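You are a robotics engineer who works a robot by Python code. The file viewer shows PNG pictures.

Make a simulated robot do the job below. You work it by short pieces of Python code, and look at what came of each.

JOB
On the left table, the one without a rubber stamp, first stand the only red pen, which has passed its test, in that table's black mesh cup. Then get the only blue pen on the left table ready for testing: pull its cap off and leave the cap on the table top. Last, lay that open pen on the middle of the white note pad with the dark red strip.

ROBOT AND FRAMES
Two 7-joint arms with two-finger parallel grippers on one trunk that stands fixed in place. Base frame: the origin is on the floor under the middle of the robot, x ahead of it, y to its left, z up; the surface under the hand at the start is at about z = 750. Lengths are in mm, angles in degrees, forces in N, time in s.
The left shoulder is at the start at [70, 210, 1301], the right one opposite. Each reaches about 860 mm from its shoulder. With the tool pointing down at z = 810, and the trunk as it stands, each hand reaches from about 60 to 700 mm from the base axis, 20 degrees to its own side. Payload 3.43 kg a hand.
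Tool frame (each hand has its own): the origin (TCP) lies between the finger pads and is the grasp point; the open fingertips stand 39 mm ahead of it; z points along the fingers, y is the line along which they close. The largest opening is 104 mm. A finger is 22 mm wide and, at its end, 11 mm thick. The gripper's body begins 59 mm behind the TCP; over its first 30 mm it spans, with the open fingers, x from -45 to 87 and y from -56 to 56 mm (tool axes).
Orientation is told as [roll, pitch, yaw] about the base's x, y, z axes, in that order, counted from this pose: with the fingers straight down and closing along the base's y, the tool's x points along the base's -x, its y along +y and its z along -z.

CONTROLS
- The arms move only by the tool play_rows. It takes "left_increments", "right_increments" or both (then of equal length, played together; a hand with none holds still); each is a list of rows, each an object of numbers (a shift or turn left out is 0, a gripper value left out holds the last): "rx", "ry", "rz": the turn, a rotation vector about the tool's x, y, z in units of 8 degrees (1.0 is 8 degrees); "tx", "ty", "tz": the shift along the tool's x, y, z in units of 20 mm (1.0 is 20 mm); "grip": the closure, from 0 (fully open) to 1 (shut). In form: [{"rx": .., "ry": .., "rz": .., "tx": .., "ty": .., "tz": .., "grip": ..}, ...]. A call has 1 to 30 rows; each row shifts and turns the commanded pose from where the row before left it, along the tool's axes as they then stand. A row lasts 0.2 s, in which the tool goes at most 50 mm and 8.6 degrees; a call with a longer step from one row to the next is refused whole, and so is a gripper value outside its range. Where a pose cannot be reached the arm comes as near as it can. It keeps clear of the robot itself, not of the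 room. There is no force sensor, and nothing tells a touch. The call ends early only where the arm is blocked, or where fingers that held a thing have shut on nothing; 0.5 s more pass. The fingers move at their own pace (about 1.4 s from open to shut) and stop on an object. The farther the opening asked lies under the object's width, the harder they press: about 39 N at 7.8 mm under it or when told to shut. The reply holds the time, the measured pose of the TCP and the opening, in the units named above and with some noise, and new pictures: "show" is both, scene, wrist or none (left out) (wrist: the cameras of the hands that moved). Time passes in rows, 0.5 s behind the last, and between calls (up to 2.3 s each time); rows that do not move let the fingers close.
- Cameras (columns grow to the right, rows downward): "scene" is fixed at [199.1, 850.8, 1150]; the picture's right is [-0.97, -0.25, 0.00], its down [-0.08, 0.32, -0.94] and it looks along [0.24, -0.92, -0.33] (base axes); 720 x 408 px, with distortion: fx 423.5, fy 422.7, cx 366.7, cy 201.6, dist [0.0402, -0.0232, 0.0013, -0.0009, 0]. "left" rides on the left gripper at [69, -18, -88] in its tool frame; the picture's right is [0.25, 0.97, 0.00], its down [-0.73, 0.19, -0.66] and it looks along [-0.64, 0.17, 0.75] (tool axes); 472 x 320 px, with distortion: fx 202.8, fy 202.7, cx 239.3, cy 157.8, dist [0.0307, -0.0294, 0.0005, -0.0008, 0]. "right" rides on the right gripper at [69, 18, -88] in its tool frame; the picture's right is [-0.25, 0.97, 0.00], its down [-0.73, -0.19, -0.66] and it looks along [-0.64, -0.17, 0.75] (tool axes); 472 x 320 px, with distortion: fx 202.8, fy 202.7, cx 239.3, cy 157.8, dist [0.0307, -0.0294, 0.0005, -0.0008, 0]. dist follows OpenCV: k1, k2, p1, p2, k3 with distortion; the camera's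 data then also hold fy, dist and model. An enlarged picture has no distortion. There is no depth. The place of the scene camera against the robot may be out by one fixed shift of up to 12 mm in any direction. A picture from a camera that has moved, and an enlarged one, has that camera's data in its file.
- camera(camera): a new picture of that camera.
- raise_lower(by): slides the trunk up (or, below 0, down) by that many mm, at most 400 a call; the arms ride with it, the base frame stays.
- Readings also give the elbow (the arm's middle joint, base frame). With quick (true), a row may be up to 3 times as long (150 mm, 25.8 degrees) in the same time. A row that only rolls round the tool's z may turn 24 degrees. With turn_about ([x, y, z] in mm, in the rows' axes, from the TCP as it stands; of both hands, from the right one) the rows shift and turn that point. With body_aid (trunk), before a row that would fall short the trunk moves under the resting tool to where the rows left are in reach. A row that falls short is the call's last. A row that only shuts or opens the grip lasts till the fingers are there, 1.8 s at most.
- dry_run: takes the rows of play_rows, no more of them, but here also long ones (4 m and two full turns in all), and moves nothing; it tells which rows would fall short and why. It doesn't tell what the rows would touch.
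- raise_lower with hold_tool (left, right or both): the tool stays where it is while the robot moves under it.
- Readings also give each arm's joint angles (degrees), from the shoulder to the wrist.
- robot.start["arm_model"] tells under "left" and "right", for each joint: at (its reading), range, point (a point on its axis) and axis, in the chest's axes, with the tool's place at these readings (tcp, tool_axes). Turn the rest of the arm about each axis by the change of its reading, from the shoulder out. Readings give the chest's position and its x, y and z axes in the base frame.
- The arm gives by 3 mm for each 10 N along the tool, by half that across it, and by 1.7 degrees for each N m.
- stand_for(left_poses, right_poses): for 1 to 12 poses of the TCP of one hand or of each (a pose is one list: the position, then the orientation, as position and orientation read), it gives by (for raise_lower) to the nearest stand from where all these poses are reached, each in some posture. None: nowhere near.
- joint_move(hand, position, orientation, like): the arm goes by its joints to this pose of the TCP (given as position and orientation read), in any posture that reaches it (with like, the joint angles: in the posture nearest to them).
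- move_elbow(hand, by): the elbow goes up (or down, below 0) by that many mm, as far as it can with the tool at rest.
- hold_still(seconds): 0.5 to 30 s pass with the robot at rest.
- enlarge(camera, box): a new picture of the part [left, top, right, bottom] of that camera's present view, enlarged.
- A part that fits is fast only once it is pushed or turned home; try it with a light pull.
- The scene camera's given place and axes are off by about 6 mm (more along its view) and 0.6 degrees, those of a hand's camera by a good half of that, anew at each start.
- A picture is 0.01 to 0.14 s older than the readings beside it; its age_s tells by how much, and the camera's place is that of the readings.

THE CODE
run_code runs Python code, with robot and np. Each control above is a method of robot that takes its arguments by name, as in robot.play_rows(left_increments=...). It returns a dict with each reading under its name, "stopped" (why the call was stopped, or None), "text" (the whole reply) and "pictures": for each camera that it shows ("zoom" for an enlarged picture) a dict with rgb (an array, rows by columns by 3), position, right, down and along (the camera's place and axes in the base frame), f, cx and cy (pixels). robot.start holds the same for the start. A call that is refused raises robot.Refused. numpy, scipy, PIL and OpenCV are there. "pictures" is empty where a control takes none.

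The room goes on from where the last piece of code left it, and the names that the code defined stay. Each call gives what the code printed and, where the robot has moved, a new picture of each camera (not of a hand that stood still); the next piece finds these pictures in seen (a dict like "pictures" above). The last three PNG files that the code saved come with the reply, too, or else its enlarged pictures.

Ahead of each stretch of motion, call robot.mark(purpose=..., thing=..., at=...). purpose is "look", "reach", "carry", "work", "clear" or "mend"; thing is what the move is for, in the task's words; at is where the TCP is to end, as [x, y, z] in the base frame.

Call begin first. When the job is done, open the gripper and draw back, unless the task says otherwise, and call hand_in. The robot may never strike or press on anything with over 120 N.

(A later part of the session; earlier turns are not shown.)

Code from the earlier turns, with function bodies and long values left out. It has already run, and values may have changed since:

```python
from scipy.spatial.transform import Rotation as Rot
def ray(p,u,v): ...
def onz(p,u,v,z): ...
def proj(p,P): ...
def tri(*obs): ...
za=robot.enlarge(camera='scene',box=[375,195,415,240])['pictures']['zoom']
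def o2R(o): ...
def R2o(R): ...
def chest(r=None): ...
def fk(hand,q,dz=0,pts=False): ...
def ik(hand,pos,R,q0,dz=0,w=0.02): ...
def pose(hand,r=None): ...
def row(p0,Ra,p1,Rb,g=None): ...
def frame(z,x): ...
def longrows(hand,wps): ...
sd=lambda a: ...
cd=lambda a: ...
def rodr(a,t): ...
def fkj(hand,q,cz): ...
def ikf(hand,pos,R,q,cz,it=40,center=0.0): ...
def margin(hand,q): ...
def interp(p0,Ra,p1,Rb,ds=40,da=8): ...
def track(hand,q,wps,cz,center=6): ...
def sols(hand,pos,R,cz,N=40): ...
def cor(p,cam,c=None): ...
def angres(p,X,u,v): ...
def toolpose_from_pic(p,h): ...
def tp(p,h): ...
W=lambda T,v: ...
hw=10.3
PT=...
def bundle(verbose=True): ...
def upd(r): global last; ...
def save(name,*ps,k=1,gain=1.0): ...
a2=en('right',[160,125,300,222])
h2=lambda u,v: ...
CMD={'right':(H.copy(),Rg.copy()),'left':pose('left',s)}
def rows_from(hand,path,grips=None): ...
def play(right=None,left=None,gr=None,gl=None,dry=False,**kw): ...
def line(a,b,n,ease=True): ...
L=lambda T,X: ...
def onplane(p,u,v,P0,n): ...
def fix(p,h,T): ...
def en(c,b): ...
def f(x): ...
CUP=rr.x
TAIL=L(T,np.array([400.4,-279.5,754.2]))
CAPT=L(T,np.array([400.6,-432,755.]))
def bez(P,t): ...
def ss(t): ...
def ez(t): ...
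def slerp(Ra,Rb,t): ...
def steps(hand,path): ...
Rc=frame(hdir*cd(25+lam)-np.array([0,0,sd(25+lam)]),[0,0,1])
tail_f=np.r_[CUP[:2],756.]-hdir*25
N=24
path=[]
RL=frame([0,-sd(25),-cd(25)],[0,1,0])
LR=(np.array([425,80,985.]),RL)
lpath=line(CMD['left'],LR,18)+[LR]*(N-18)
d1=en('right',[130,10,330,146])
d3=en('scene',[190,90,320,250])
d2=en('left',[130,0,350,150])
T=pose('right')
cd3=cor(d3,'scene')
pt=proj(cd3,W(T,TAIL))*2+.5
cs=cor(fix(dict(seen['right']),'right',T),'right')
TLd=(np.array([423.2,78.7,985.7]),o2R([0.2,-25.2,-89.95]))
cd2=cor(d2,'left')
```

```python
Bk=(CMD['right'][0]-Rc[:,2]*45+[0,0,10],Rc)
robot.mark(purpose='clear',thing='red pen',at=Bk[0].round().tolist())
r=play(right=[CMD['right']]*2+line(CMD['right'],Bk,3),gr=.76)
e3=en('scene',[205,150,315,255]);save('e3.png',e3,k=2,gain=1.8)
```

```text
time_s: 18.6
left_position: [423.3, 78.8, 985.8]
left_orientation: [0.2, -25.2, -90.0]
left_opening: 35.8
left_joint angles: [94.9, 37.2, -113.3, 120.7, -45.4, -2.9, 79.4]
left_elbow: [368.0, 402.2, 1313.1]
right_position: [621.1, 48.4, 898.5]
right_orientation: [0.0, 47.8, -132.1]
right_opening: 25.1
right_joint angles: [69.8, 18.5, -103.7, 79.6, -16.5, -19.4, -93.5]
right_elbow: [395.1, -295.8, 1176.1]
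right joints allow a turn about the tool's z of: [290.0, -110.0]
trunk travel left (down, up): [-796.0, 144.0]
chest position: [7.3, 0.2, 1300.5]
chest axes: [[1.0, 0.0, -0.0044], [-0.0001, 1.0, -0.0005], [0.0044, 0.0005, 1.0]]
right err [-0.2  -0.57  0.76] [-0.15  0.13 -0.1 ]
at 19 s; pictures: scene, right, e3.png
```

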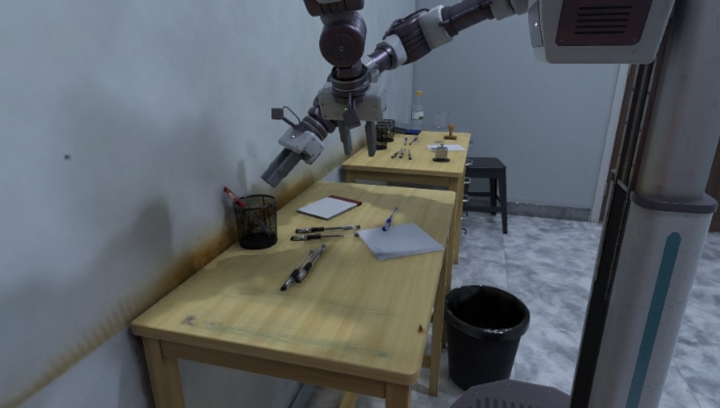

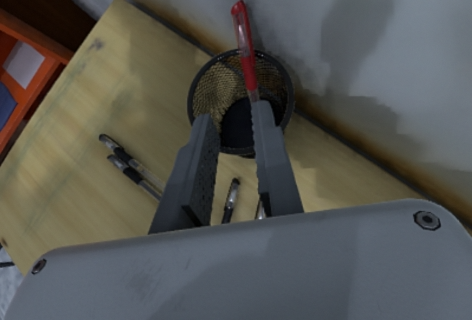

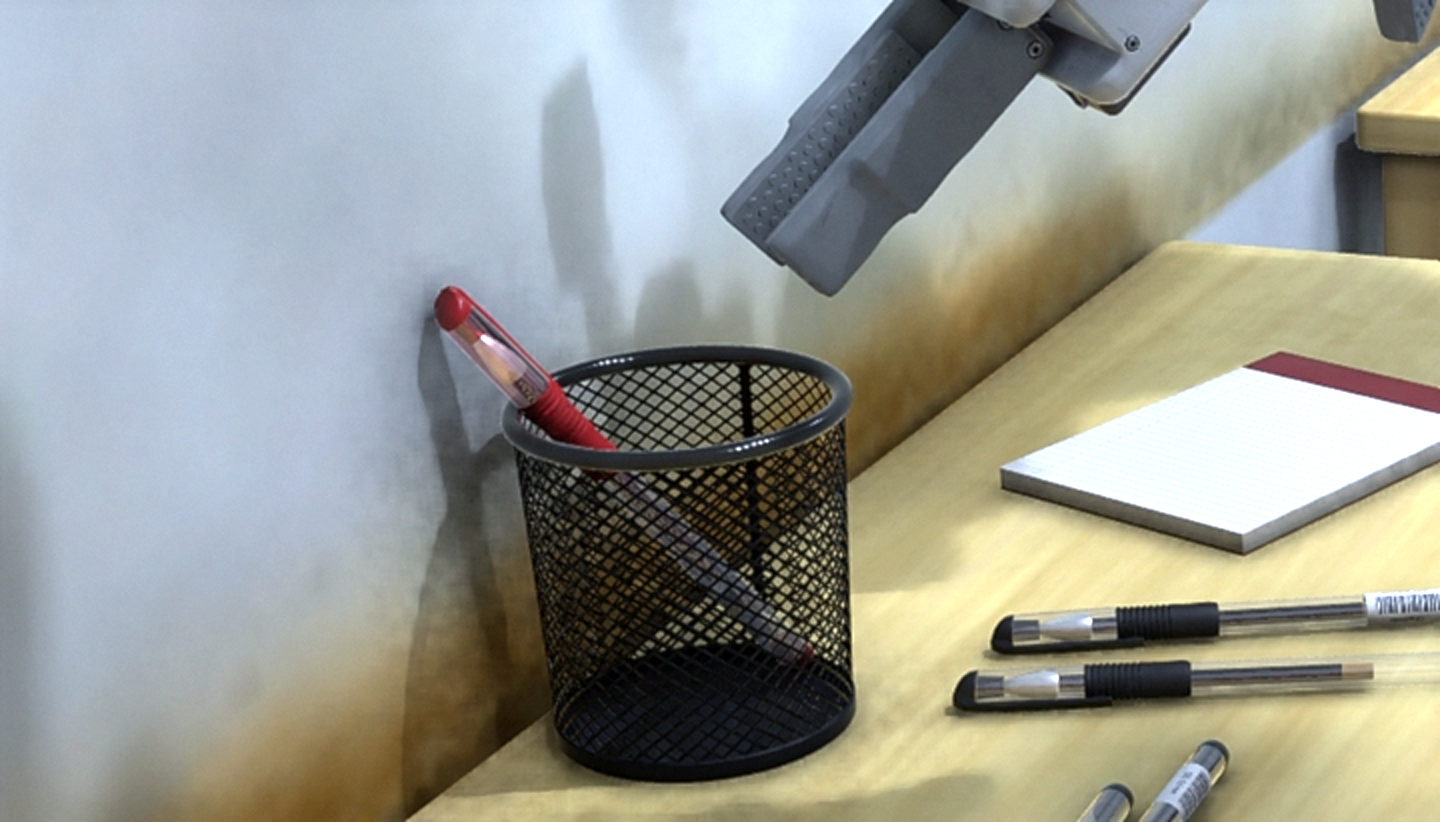

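```python
Rb=frame([0,0,-1],[sd(.5),-1,0])
HB=(np.array([399.4,-146,822.]),Rb)
robot.mark(purpose='reach',thing='blue pen',at=[399.3,-143,772.5])
a=CMD['right'];N=12;path=[]
for i in range(1,N+1):
    u=i/N;path.append((bez([a[0],a[0]+[-70,-75,5],HB[0]+[15,10,55],HB[0]],ez(u)),slerp(a[1],Rb,.6*u+.4*ss(u))))
print(steps('right',path));play(right=path,dry=True)
r=play(right=path,gr=.76)
f1=en('right',[150,20,330,142]);f3=en('scene',[355,170,435,240]);f2=en('left',[160,35,280,116])
save('f1.png',f1,k=2,gain=1.3);save('f3.png',f3,k=2,gain=1.4);save('f2.png',f2,k=2,gain=1.3)
```

```text
(np.float64(39.83156010165898), np.float64(14.067416944727182))
every row is in reach
Traceback (most recent call last):
  File "code23", line 9, in <module>
    r=play(right=path,gr=.76)
  File "code12", line 14, in play
    r=upd(robot.play_rows(**a,**kw))
          ~~~~~~~~~~~~~~~^^^^^^^^^^
Refused: row 2 steps farther than a row can; nothing moved
at 19 s; pictures: scene
```

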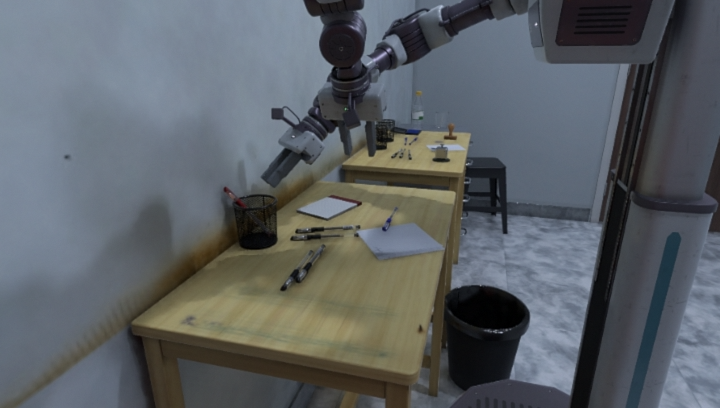

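```python
a=CMD['right'];N=19;path=[]
for i in range(1,N+1):
    u=i/N;path.append((bez([a[0],a[0]+[-70,-75,5],HB[0]+[15,10,55],HB[0]],ez(u)),slerp(a[1],Rb,.75*u+.25*ss(u))))
print(steps('right',path))
Lp=pose('left');Lpts=[W(Lp,[0,0,z]) for z in range(-260,31,20)]
print('min axis distance to left',min(np.linalg.norm(W(T,[0,0,z])-q) for T in path for z in range(-260,31,20) for q in Lpts))
play(right=path,dry=True)
r=play(right=path,gr=.76)
f1=en('right',[150,20,330,142]);f3=en('scene',[355,170,435,240]);f2=en('left',[160,35,280,116])
save('f1.png',f1,k=2,gain=1.3);save('f3.png',f3,k=2,gain=1.4);save('f2.png',f2,k=2,gain=1.3)
```

```text
(np.float64(25.265151702752352), np.float64(8.365557365707222))
min axis distance to left 136.50987168933858
every row is in reach
time_s: 23.0
left_position: [423.2, 78.4, 985.9]
left_orientation: [0.2, -25.1, -90.0]
left_opening: 35.8
left_joint angles: [95.0, 37.1, -113.3, 120.7, -45.5, -2.8, 79.4]
left_elbow: [368.0, 402.2, 1313.1]
right_position: [398.0, -147.2, 822.0]
right_orientation: [-0.1, -0.2, 90.6]
right_opening: 25.1
right_joint angles: [68.2, 29.6, -104.0, 104.9, -70.1, -24.7, 72.6]
right_elbow: [368.7, -361.3, 1175.9]
right joints allow a turn about the tool's z of: [100.0, -250.0]
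trunk travel left (down, up): [-796.0, 144.0]
chest position: [5.9, 0.8, 1299.9]
chest axes: [[1.0, 0.0, -0.0039], [0.0, 1.0, -0.0001], [0.0039, 0.0001, 1.0]]
right err [-1.4 -1.2  0. ] [ 0.2 -0.1  0.1]
at 23 s; pictures: scene, right, f1.png, f3.png, f2.png
```

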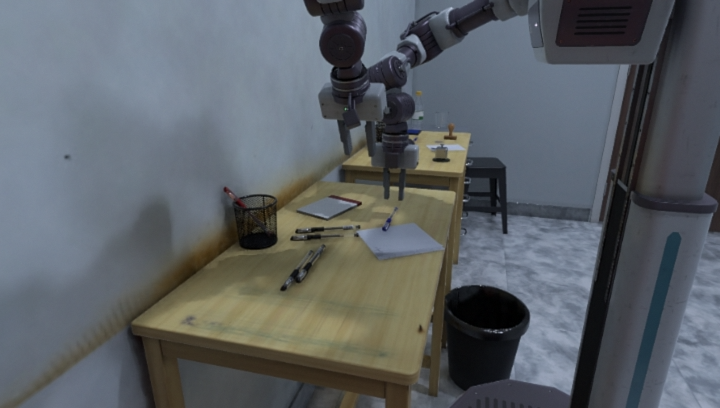

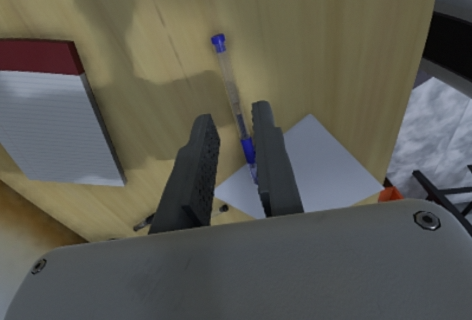

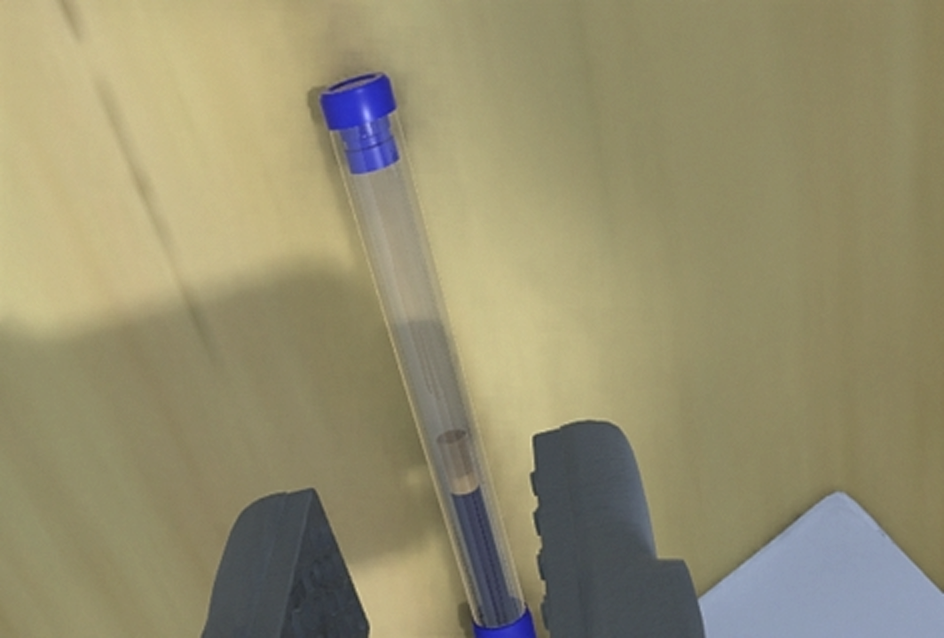

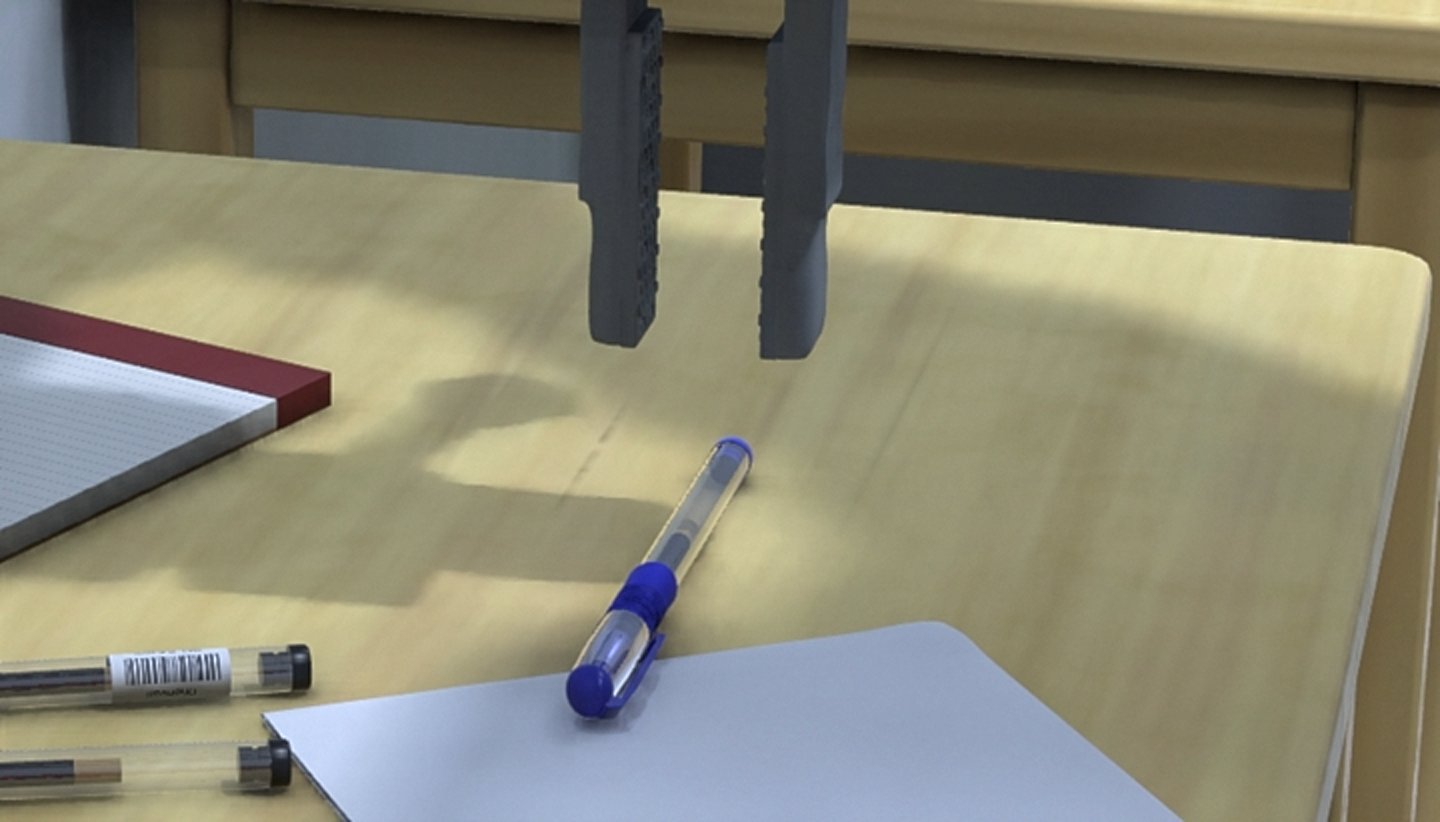

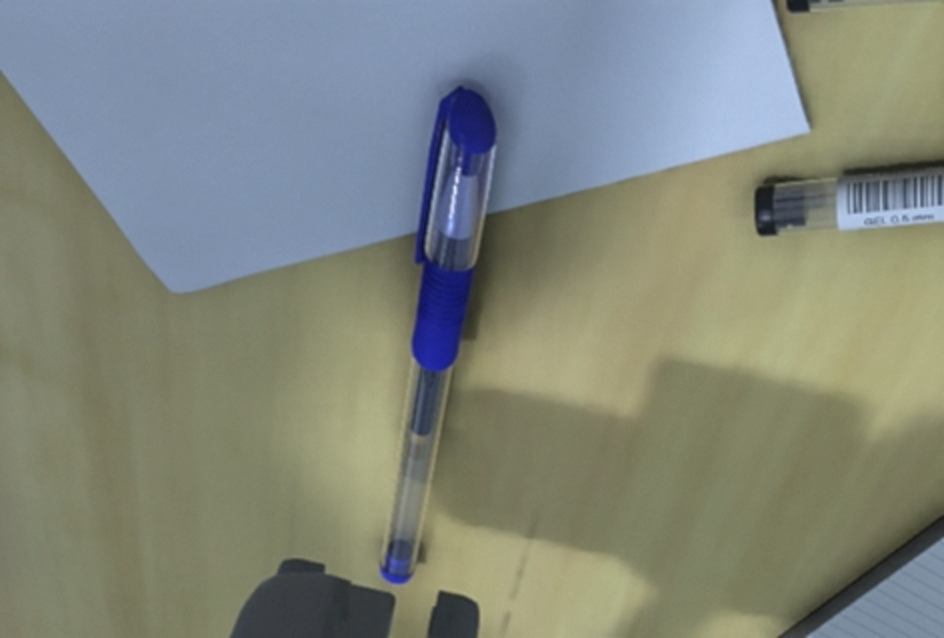

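```python
cf1=cor(f1,'right');cf3=cor(f3,'scene');cf2=cor(f2,'left')
print('tail',tri((cf1,*h2(355,84)),(cf3,*h2(734,455)),(cf2,*h2(396,573))))
print('tail rr',tri((cf1,*h2(355,84)),(cor(a2,'right'),*h2(673,63))))
print('gripend',tri((cf1,*h2(499,604)),(cf3,*h2(654,583)),(cf2,*h2(434,355))))
print('paper2',tri((cf1,*h2(838,491)),(cor(a2,'right'),*h2(877,124))),tri((cf1,*h2(838,491)),(cf2,*h2(174,293))))
for z in (754,755.5):print(onz(cf1,*h2(355,84),z),onz(cf1,*h2(499,604),z+1))
print('cap tip',onz(cf2,*h2(470,92),758),'cap mouth',onz(cf2,*h2(450,257),757))
f4=en('right',[0,20,140,200]);save('f4.png',f4,k=2,gain=1.3)
```

```text
tail (array([ 399.28, -190.07,  755.52]), [0.6, 0.2, 0.4])
tail rr (array([ 399.72, -190.07,  755.58]), [0.1, 0.1])
gripend (array([ 399.5 , -107.2 ,  755.96]), [0.4, 0.3, 0.6])
paper2 (array([ 339.27, -112.77,  751.01]), [0.9, 0.9]) (array([ 339.61, -113.05,  751.35]), [0.6, 0.6])
[ 400.06 -189.82  754.  ] [ 400.03 -106.7   755.  ]
[ 399.85 -190.05  755.5 ] [ 399.82 -107.73  756.5 ]
cap tip [397.21 -36.67 758.  ] cap mouth [398.76 -77.14 757.  ]
at 23 s; pictures: f4.png
```

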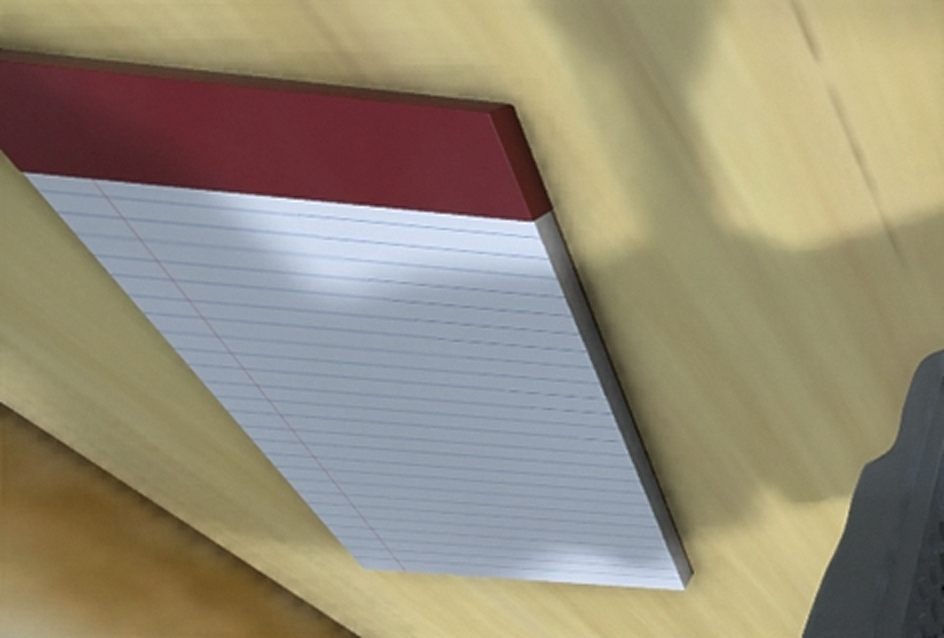

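```python
robot.mark(purpose='reach',thing='blue pen',at=[399.7,-146,773])
P1=np.array([400.8,-145,775.4]);P2=np.array([400.8,-145,773.0])
path=line(CMD['right'],(P1,Rb),4)+[(P1+(P2-P1)*.5,Rb),(P2,Rb),(P2,Rb)]
r=play(right=path,gr=[.8]*4+[.85,.9,1])
g1=en('right',[150,20,330,142]);g3=en('scene',[355,180,435,240])
save('g1.png',g1,k=2,gain=1.3);save('g3.png',g3,k=2,gain=1.4)
```

```text
time_s: 26.0
left_position: [423.2, 78.4, 985.9]
left_orientation: [0.2, -25.1, -90.0]
left_opening: 35.8
left_joint angles: [95.0, 37.1, -113.3, 120.6, -45.5, -2.8, 79.4]
left_elbow: [368.0, 402.2, 1313.1]
right_position: [401.2, -145.3, 773.8]
right_orientation: [-0.1, -0.1, 90.6]
right_opening: 9.3
right_joint angles: [62.9, 27.7, -105.2, 95.9, -63.7, -26.6, 64.5]
right_elbow: [357.6, -352.9, 1145.2]
right joints allow a turn about the tool's z of: [110.0, -250.0]
trunk travel left (down, up): [-796.0, 144.0]
chest position: [6.0, 0.7, 1299.9]
chest axes: [[1.0, 0.0, -0.004], [0.0, 1.0, -0.0001], [0.004, 0.0001, 1.0]]
right err [ 0.4 -0.3  0.8] [ 0.1 -0.1  0.1]
at 26 s; pictures: scene, right, g1.png, g3.png
```

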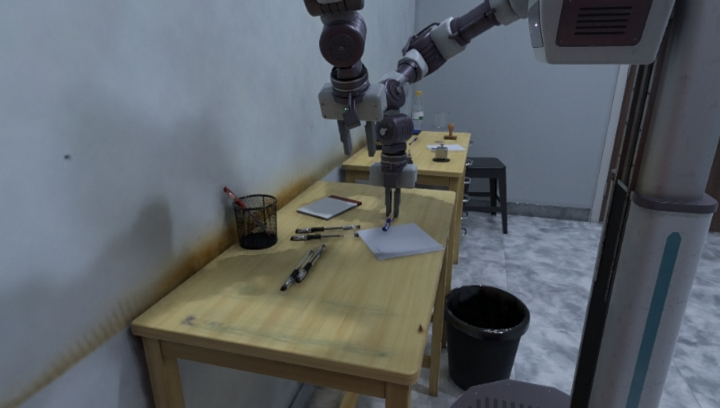

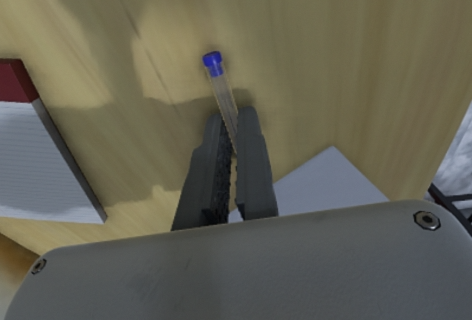

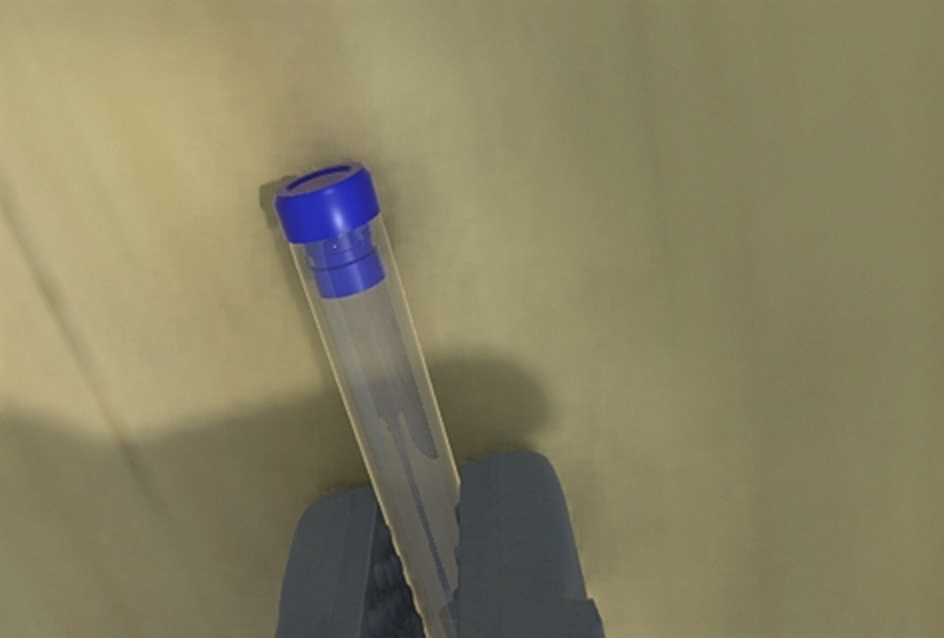

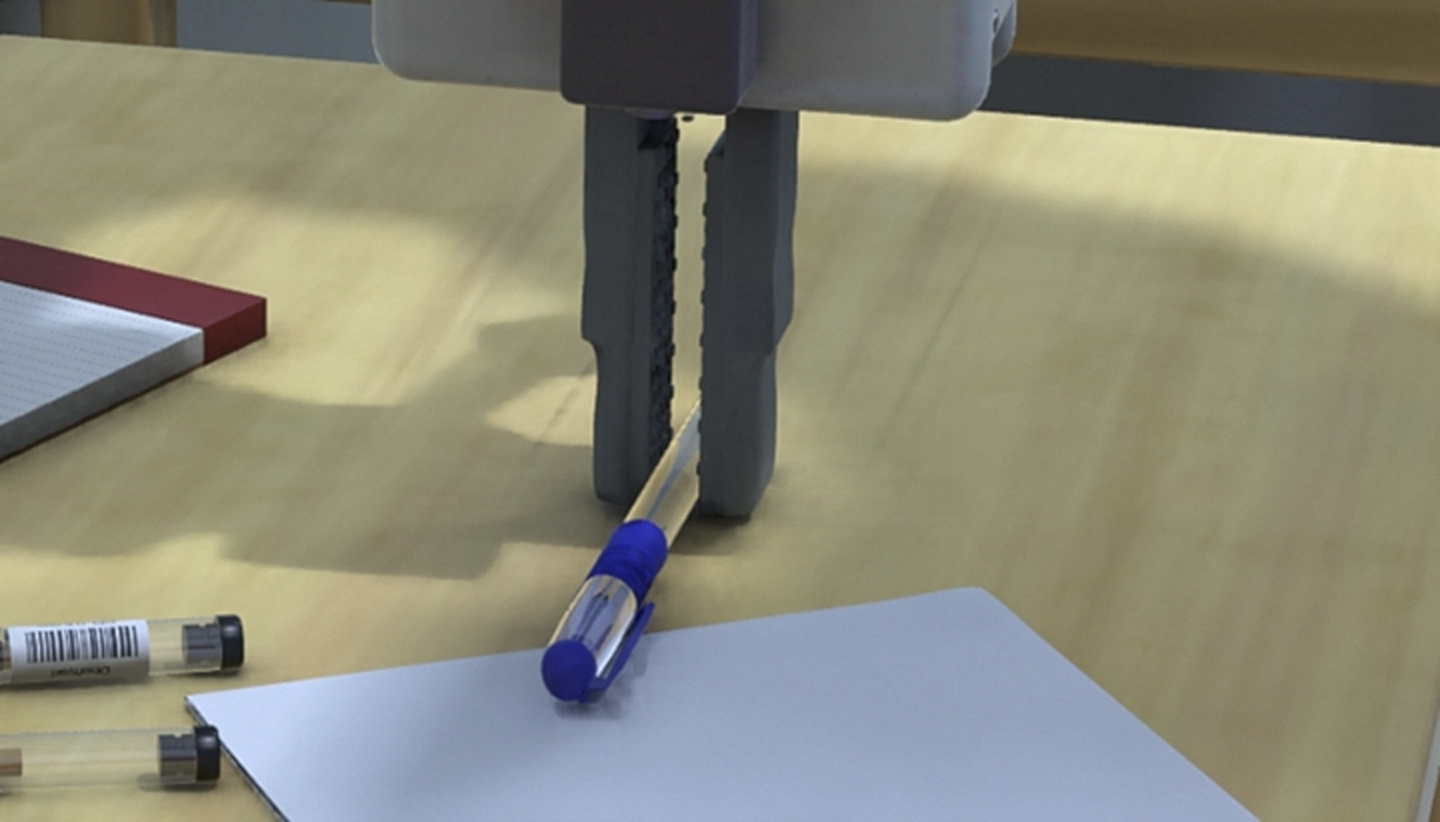

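```python
TB=pose('right')
BT=L(TB,np.array([401.6,-190,755.5]));BM=L(TB,np.array([400.5,-77.1,757]));BC=L(TB,np.array([400.1,-36.7,758]));print(BT,BM,BC)
UP=(np.array([425,-150,860.]),Rb)
RL2=Rot.from_euler('z',.5,degrees=True).as_matrix()@RL
LG=np.array([423,-54,861.5]);LP=(LG-RL2[:,2]*42,RL2)
a=CMD['right'];N=8
path=[(bez([a[0],a[0]+[0,0,55],UP[0]],ez(i/6)),Rb) for i in range(1,N+1)]
b=CMD['left'];lpath=[(bez([b[0],LP[0]-RL2[:,2]*55,LP[0]],ez(i/N)),slerp(b[1],RL2,i/N)) for i in range(1,N+1)]
print(steps('right',path),steps('left',lpath))
play(right=path+[UP]*2,left=lpath+[(LG,RL2),(LG+[0,45,0],RL2)],dry=True)
robot.mark(purpose='reach',thing="blue pen's cap",at=LG.tolist())
r=play(right=path,left=lpath,gr=1,gl=.7)
i2=en('left',[150,40,330,162]);i3=en('scene',[335,150,435,220]);i1=en('right',[150,20,330,142])
save('i2.png',i2,k=2,gain=1.3);save('i3.png',i3,k=2,gain=1.4);save('i1.png',i1,k=2,gain=1.3)
```

```text
[44.73  0.1  18.22] [-68.17   0.02  16.92] [-108.58   -0.01   15.99]
(np.float64(19.823628135613212), np.float64(0.0)) (np.float64(24.60129295300485), np.float64(0.06250000000000011))
every row is in reach
time_s: 28.7
left_position: [420.9, -36.7, 899.6]
left_orientation: [0.3, -24.9, -89.6]
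left_opening: 31.0
left_joint angles: [82.5, 16.8, -113.9, 105.7, -41.0, -12.1, 82.1]
left_elbow: [415.9, 287.0, 1242.4]
right_position: [426.1, -150.7, 861.2]
right_orientation: [-0.1, -0.2, 90.6]
right_opening: 9.3
right_joint angles: [75.9, 29.4, -106.1, 105.5, -70.5, -18.1, 74.1]
right_elbow: [381.0, -362.1, 1211.0]
left joints allow a turn about the tool's z of: [260.0, -100.0]
right joints allow a turn about the tool's z of: [100.0, -250.0]
trunk travel left (down, up): [-796.0, 144.0]
chest position: [5.8, -1.2, 1299.1]
chest axes: [[1.0, 0.0, -0.0043], [0.0, 1.0, 0.0005], [0.0043, -0.0005, 1.0]]
right err [ 1.1 -0.7  1.2] [ 0.2 -0.1  0.1]
left err [-1.95 -0.45  0.04] [ 0.1  -0.27  0.03]
at 29 s; pictures: scene, right, left, i2.png, i3.png, i1.png
```

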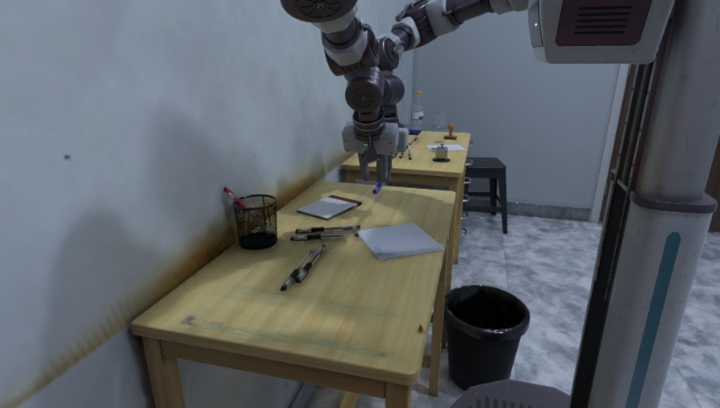

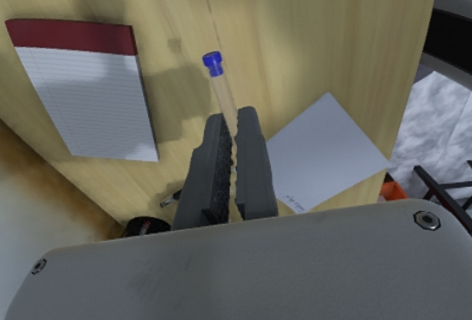

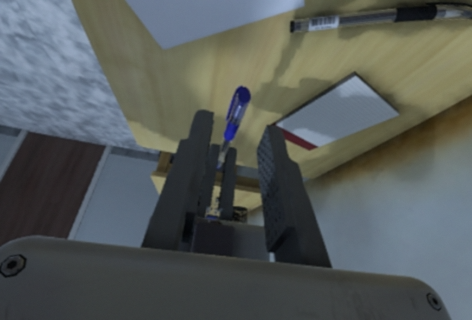

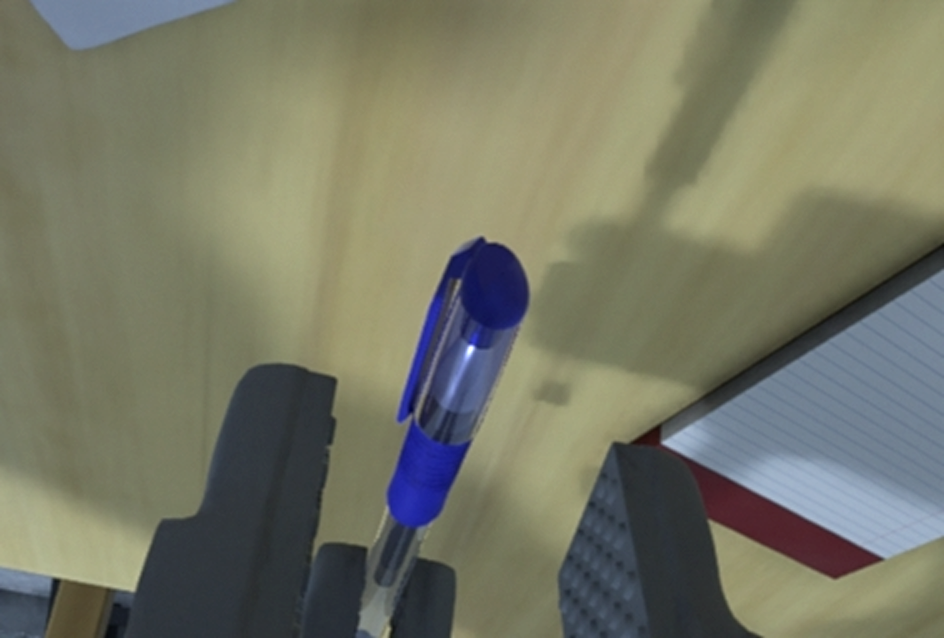

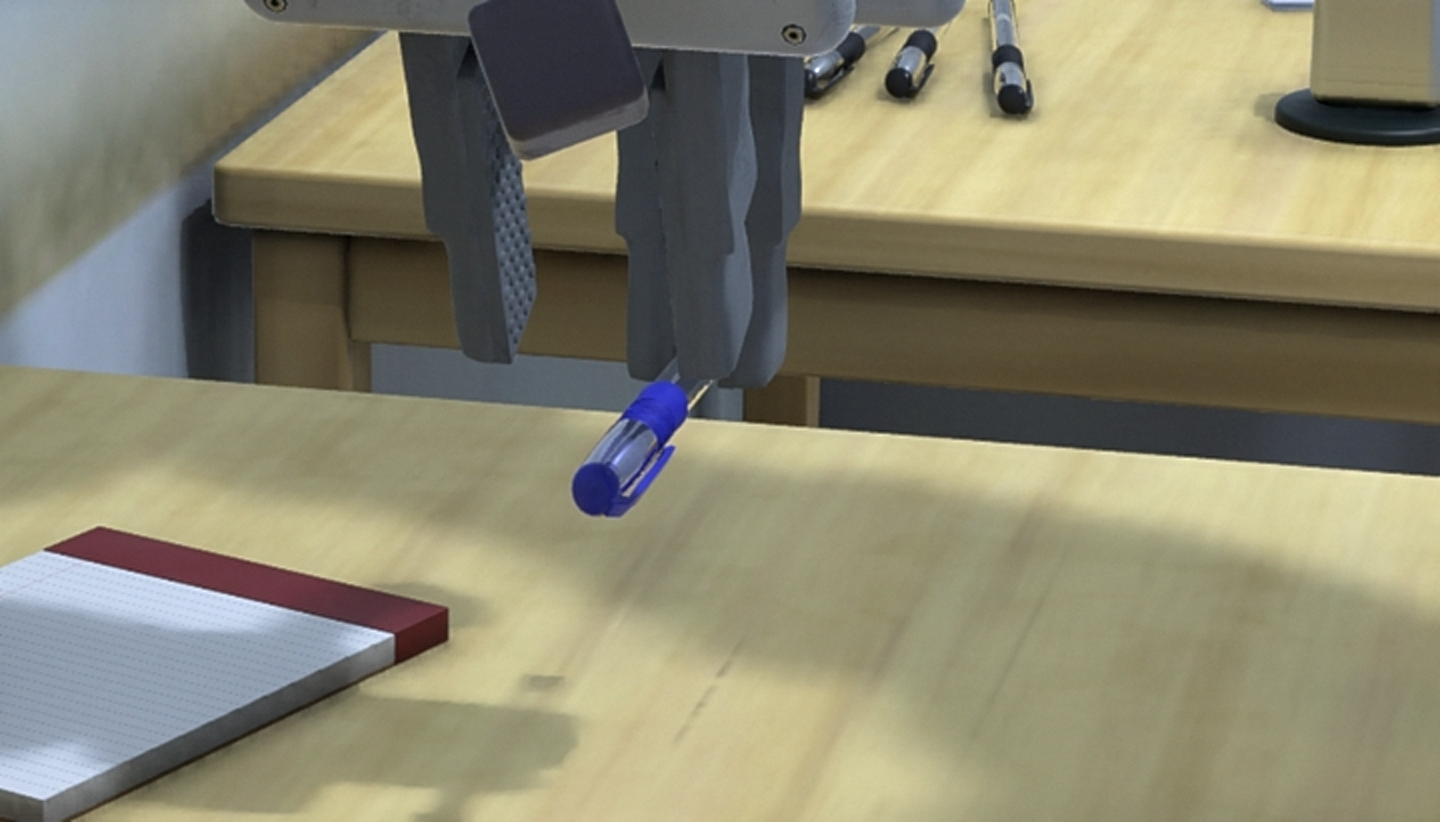

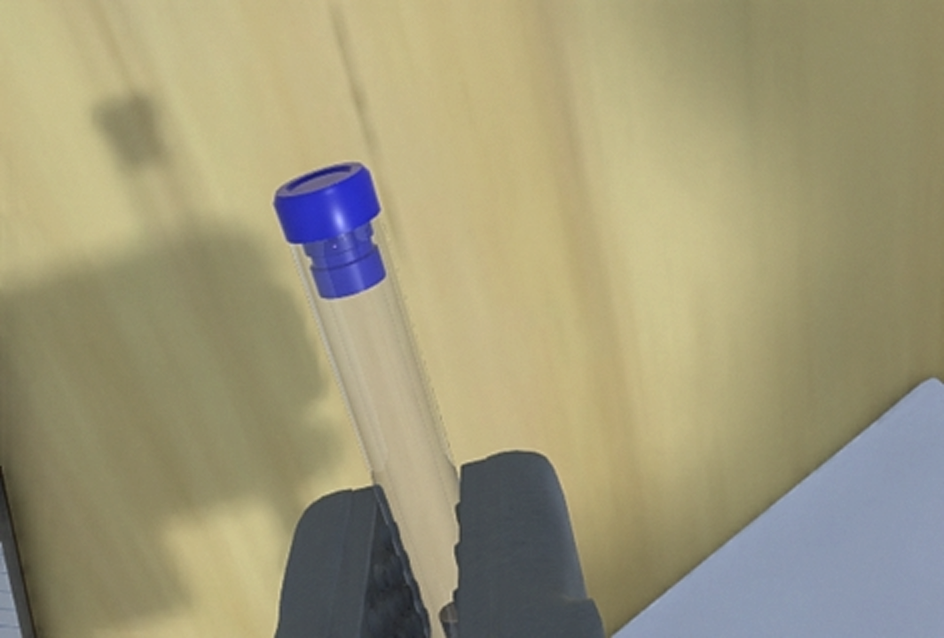

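```python
ci2=cor(i2,'left');ci3=cor(i3,'scene');TLn=pose('left');TRn=pose('right')
print('pred mouth',W(TRn,BM),'tip',W(TRn,BC))
res={}
for n,qa,qb in(('dome base',(494,297),(597,486)),('mouth',(443,418),(637,441)),('gripend',(414,503),(665,403)),('clip end',(402,418),(671,450)),('clip top',(476,240),(618,512)),('finger+',(614,442),(513,363)),('finger-',(337,378),(681,377))):
    Xk,e=tri((ci2,*h2(*qa)),(ci3,*h2(*qb)));res[n]=Xk;print(n,Xk,e,'in left',L(TLn,Xk),'in right',L(TRn,Xk))
print('cap dia',24/i3['f']*np.linalg.norm(res['dome base']-i3['position']))
```

```text
pred mouth [425.4  -82.47 844.52] tip [425.   -42.07 845.59]
dome base [423.41 -48.22 845.96] [0.2, 0.2] in left [12.12  2.15 53.53] in right [-102.45    1.65   15.6 ]
mouth [422.73 -77.48 846.32] [0.0, 0.0] in left [-14.56   1.2   65.51] in right [-73.2    2.63  15.13]
gripend [ 423.68 -105.99  845.81] [0.1, 0.1] in left [-40.21   1.89  77.98] in right [-44.68   1.98  15.55]
clip end [417.24 -85.01 842.7 ] [0.2, 0.2] in left [-19.84  -4.38  71.92] in right [-65.71   8.21  18.72]
clip top [418.42 -42.49 842.81] [0.4, 0.4] in left [18.67 -2.8  53.92] in right [-108.22    6.58   18.75]
finger+ [437.53 -37.02 872.9 ] [0.1, 0.1] in left [10.85 16.5  24.49] in right [-113.6   -12.64  -11.28]
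finger- [404.62 -37.26 872.81] [0.1, 0.1] in left [ 10.88 -16.41  24.4 ] in right [-113.7    20.27  -11.24]
cap dia 9.416830828630738
at 29 s; pictures: none, as the robot has not moved
```

```python
LG=CMD['left'][0]+RL2@np.array([-2,0.8,41.])
robot.mark(purpose='reach',thing="blue pen's cap",at=LG.round().tolist())
lpath=line(CMD['left'],(LG,RL2),4)+[(LG,RL2)]
r=play(left=lpath,gl=[.74]*4+[1])
j2=en('left',[150,40,330,162]);j3=en('scene',[335,150,435,220]);j1=en('right',[150,20,330,142])
save('j2.png',j2,k=2,gain=1.5);save('j3.png',j3,k=2,gain=1.4);save('j1.png',j1,k=1,gain=1.3)
```

```text
time_s: 30.7
left_position: [423.7, -55.6, 864.0]
left_orientation: [0.0, -24.9, -89.5]
left_opening: 13.5
left_joint angles: [78.3, 12.8, -115.8, 98.7, -38.0, -12.4, 79.2]
left_elbow: [411.2, 262.1, 1216.8]
right_position: [425.9, -150.6, 861.4]
right_orientation: [0.0, -0.2, 90.7]
right_opening: 9.3
right_joint angles: [75.8, 29.5, -106.1, 105.5, -70.4, -18.1, 74.0]
right_elbow: [381.0, -355.1, 1212.3]
left joints allow a turn about the tool's z of: [260.0, -110.0]
trunk travel left (down, up): [-796.0, 144.0]
chest position: [5.7, -1.4, 1299.5]
chest axes: [[1.0, 0.0, -0.0043], [0.0, 1.0, 0.0006], [0.0043, -0.0006, 1.0]]
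left err [-0.11 -0.22  0.75] [ 0.1  0.  -0. ]
at 31 s; pictures: scene, left, j2.png, j3.png, j1.png
```

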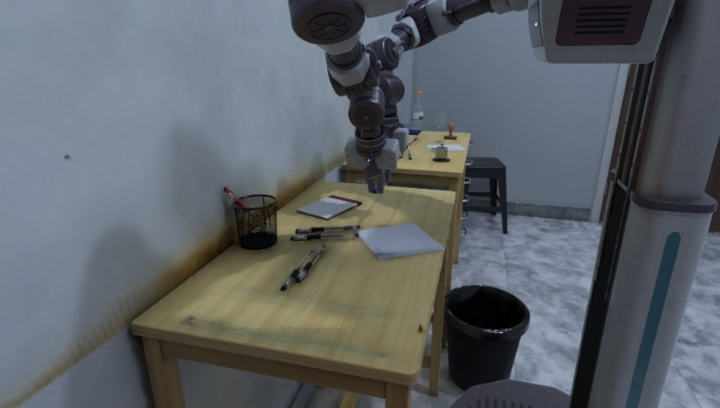

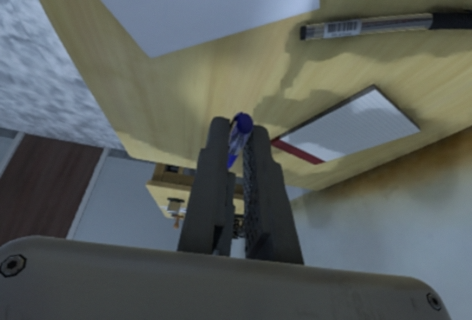

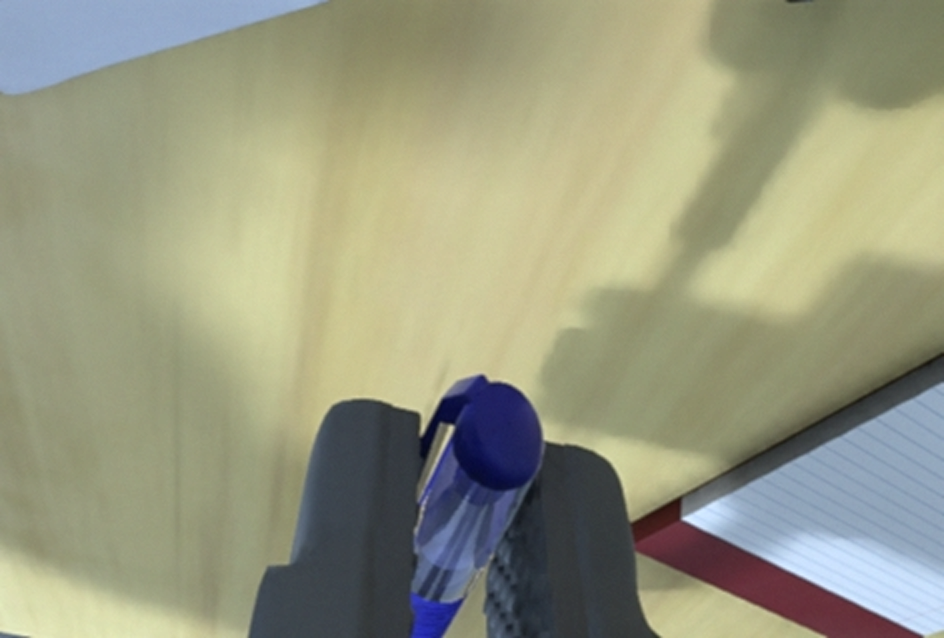

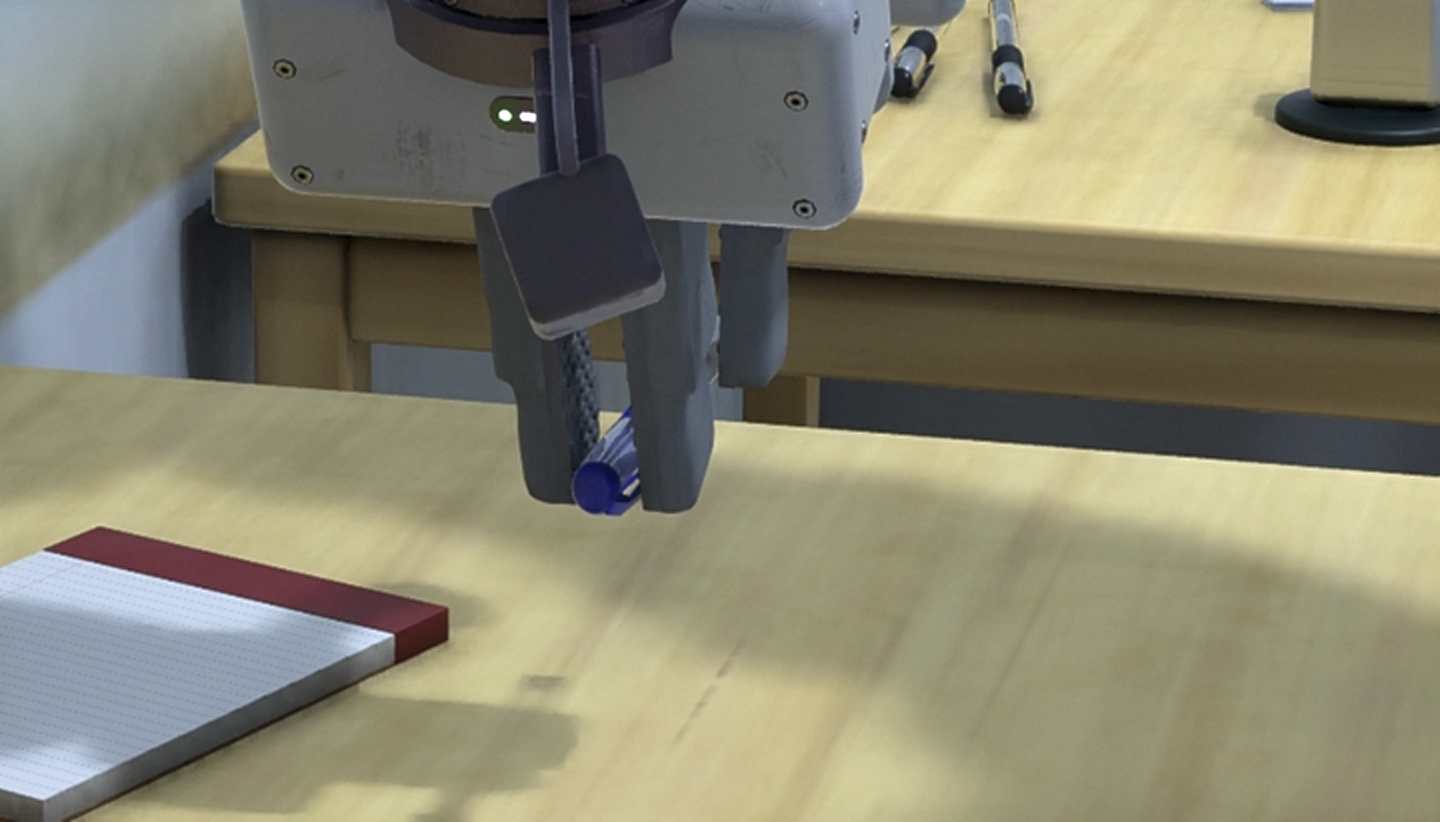

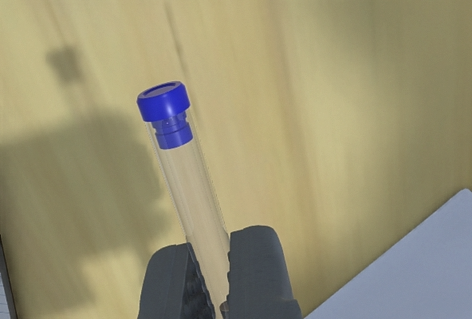

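```python
ax=np.array([-0.01,1,0.012]);ax/=np.linalg.norm(ax)
robot.mark(purpose='work',thing="blue pen's cap",at=(LG+ax*50).round().tolist())
r=play(left=[(LG+ax*d,RL2) for d in(2,5,9,14,20)],gl=1)
k2=en('left',[170,95,310,190]);k3=en('scene',[335,150,435,220]);k1=en('right',[150,20,330,142])
save('k2.png',k2,k=2,gain=1.5);save('k3.png',k3,k=2,gain=1.4);save('k1.png',k1,k=1,gain=1.3)
```

```text
time_s: 32.2
left_position: [422.7, -36.0, 864.1]
left_orientation: [0.0, -24.9, -89.6]
left_opening: 13.5
left_joint angles: [78.5, 15.9, -116.0, 100.8, -37.7, -12.4, 77.6]
left_elbow: [409.1, 280.3, 1216.2]
right_position: [425.3, -149.9, 859.4]
right_orientation: [0.1, -0.2, 90.6]
right_opening: 9.3
right_joint angles: [75.8, 29.4, -106.1, 105.4, -70.4, -18.2, 73.9]
right_elbow: [379.5, -358.0, 1213.6]
left joints allow a turn about the tool's z of: [260.0, -110.0]
trunk travel left (down, up): [-796.0, 144.0]
chest position: [5.7, -1.2, 1299.5]
chest axes: [[1.0, 0.0, -0.0042], [0.0, 1.0, 0.0004], [0.0042, -0.0004, 1.0]]
left err [-0.91 -0.61  0.61] [ 0.1  0.  -0.1]
at 32 s; pictures: scene, left, k2.png, k3.png, k1.png
```

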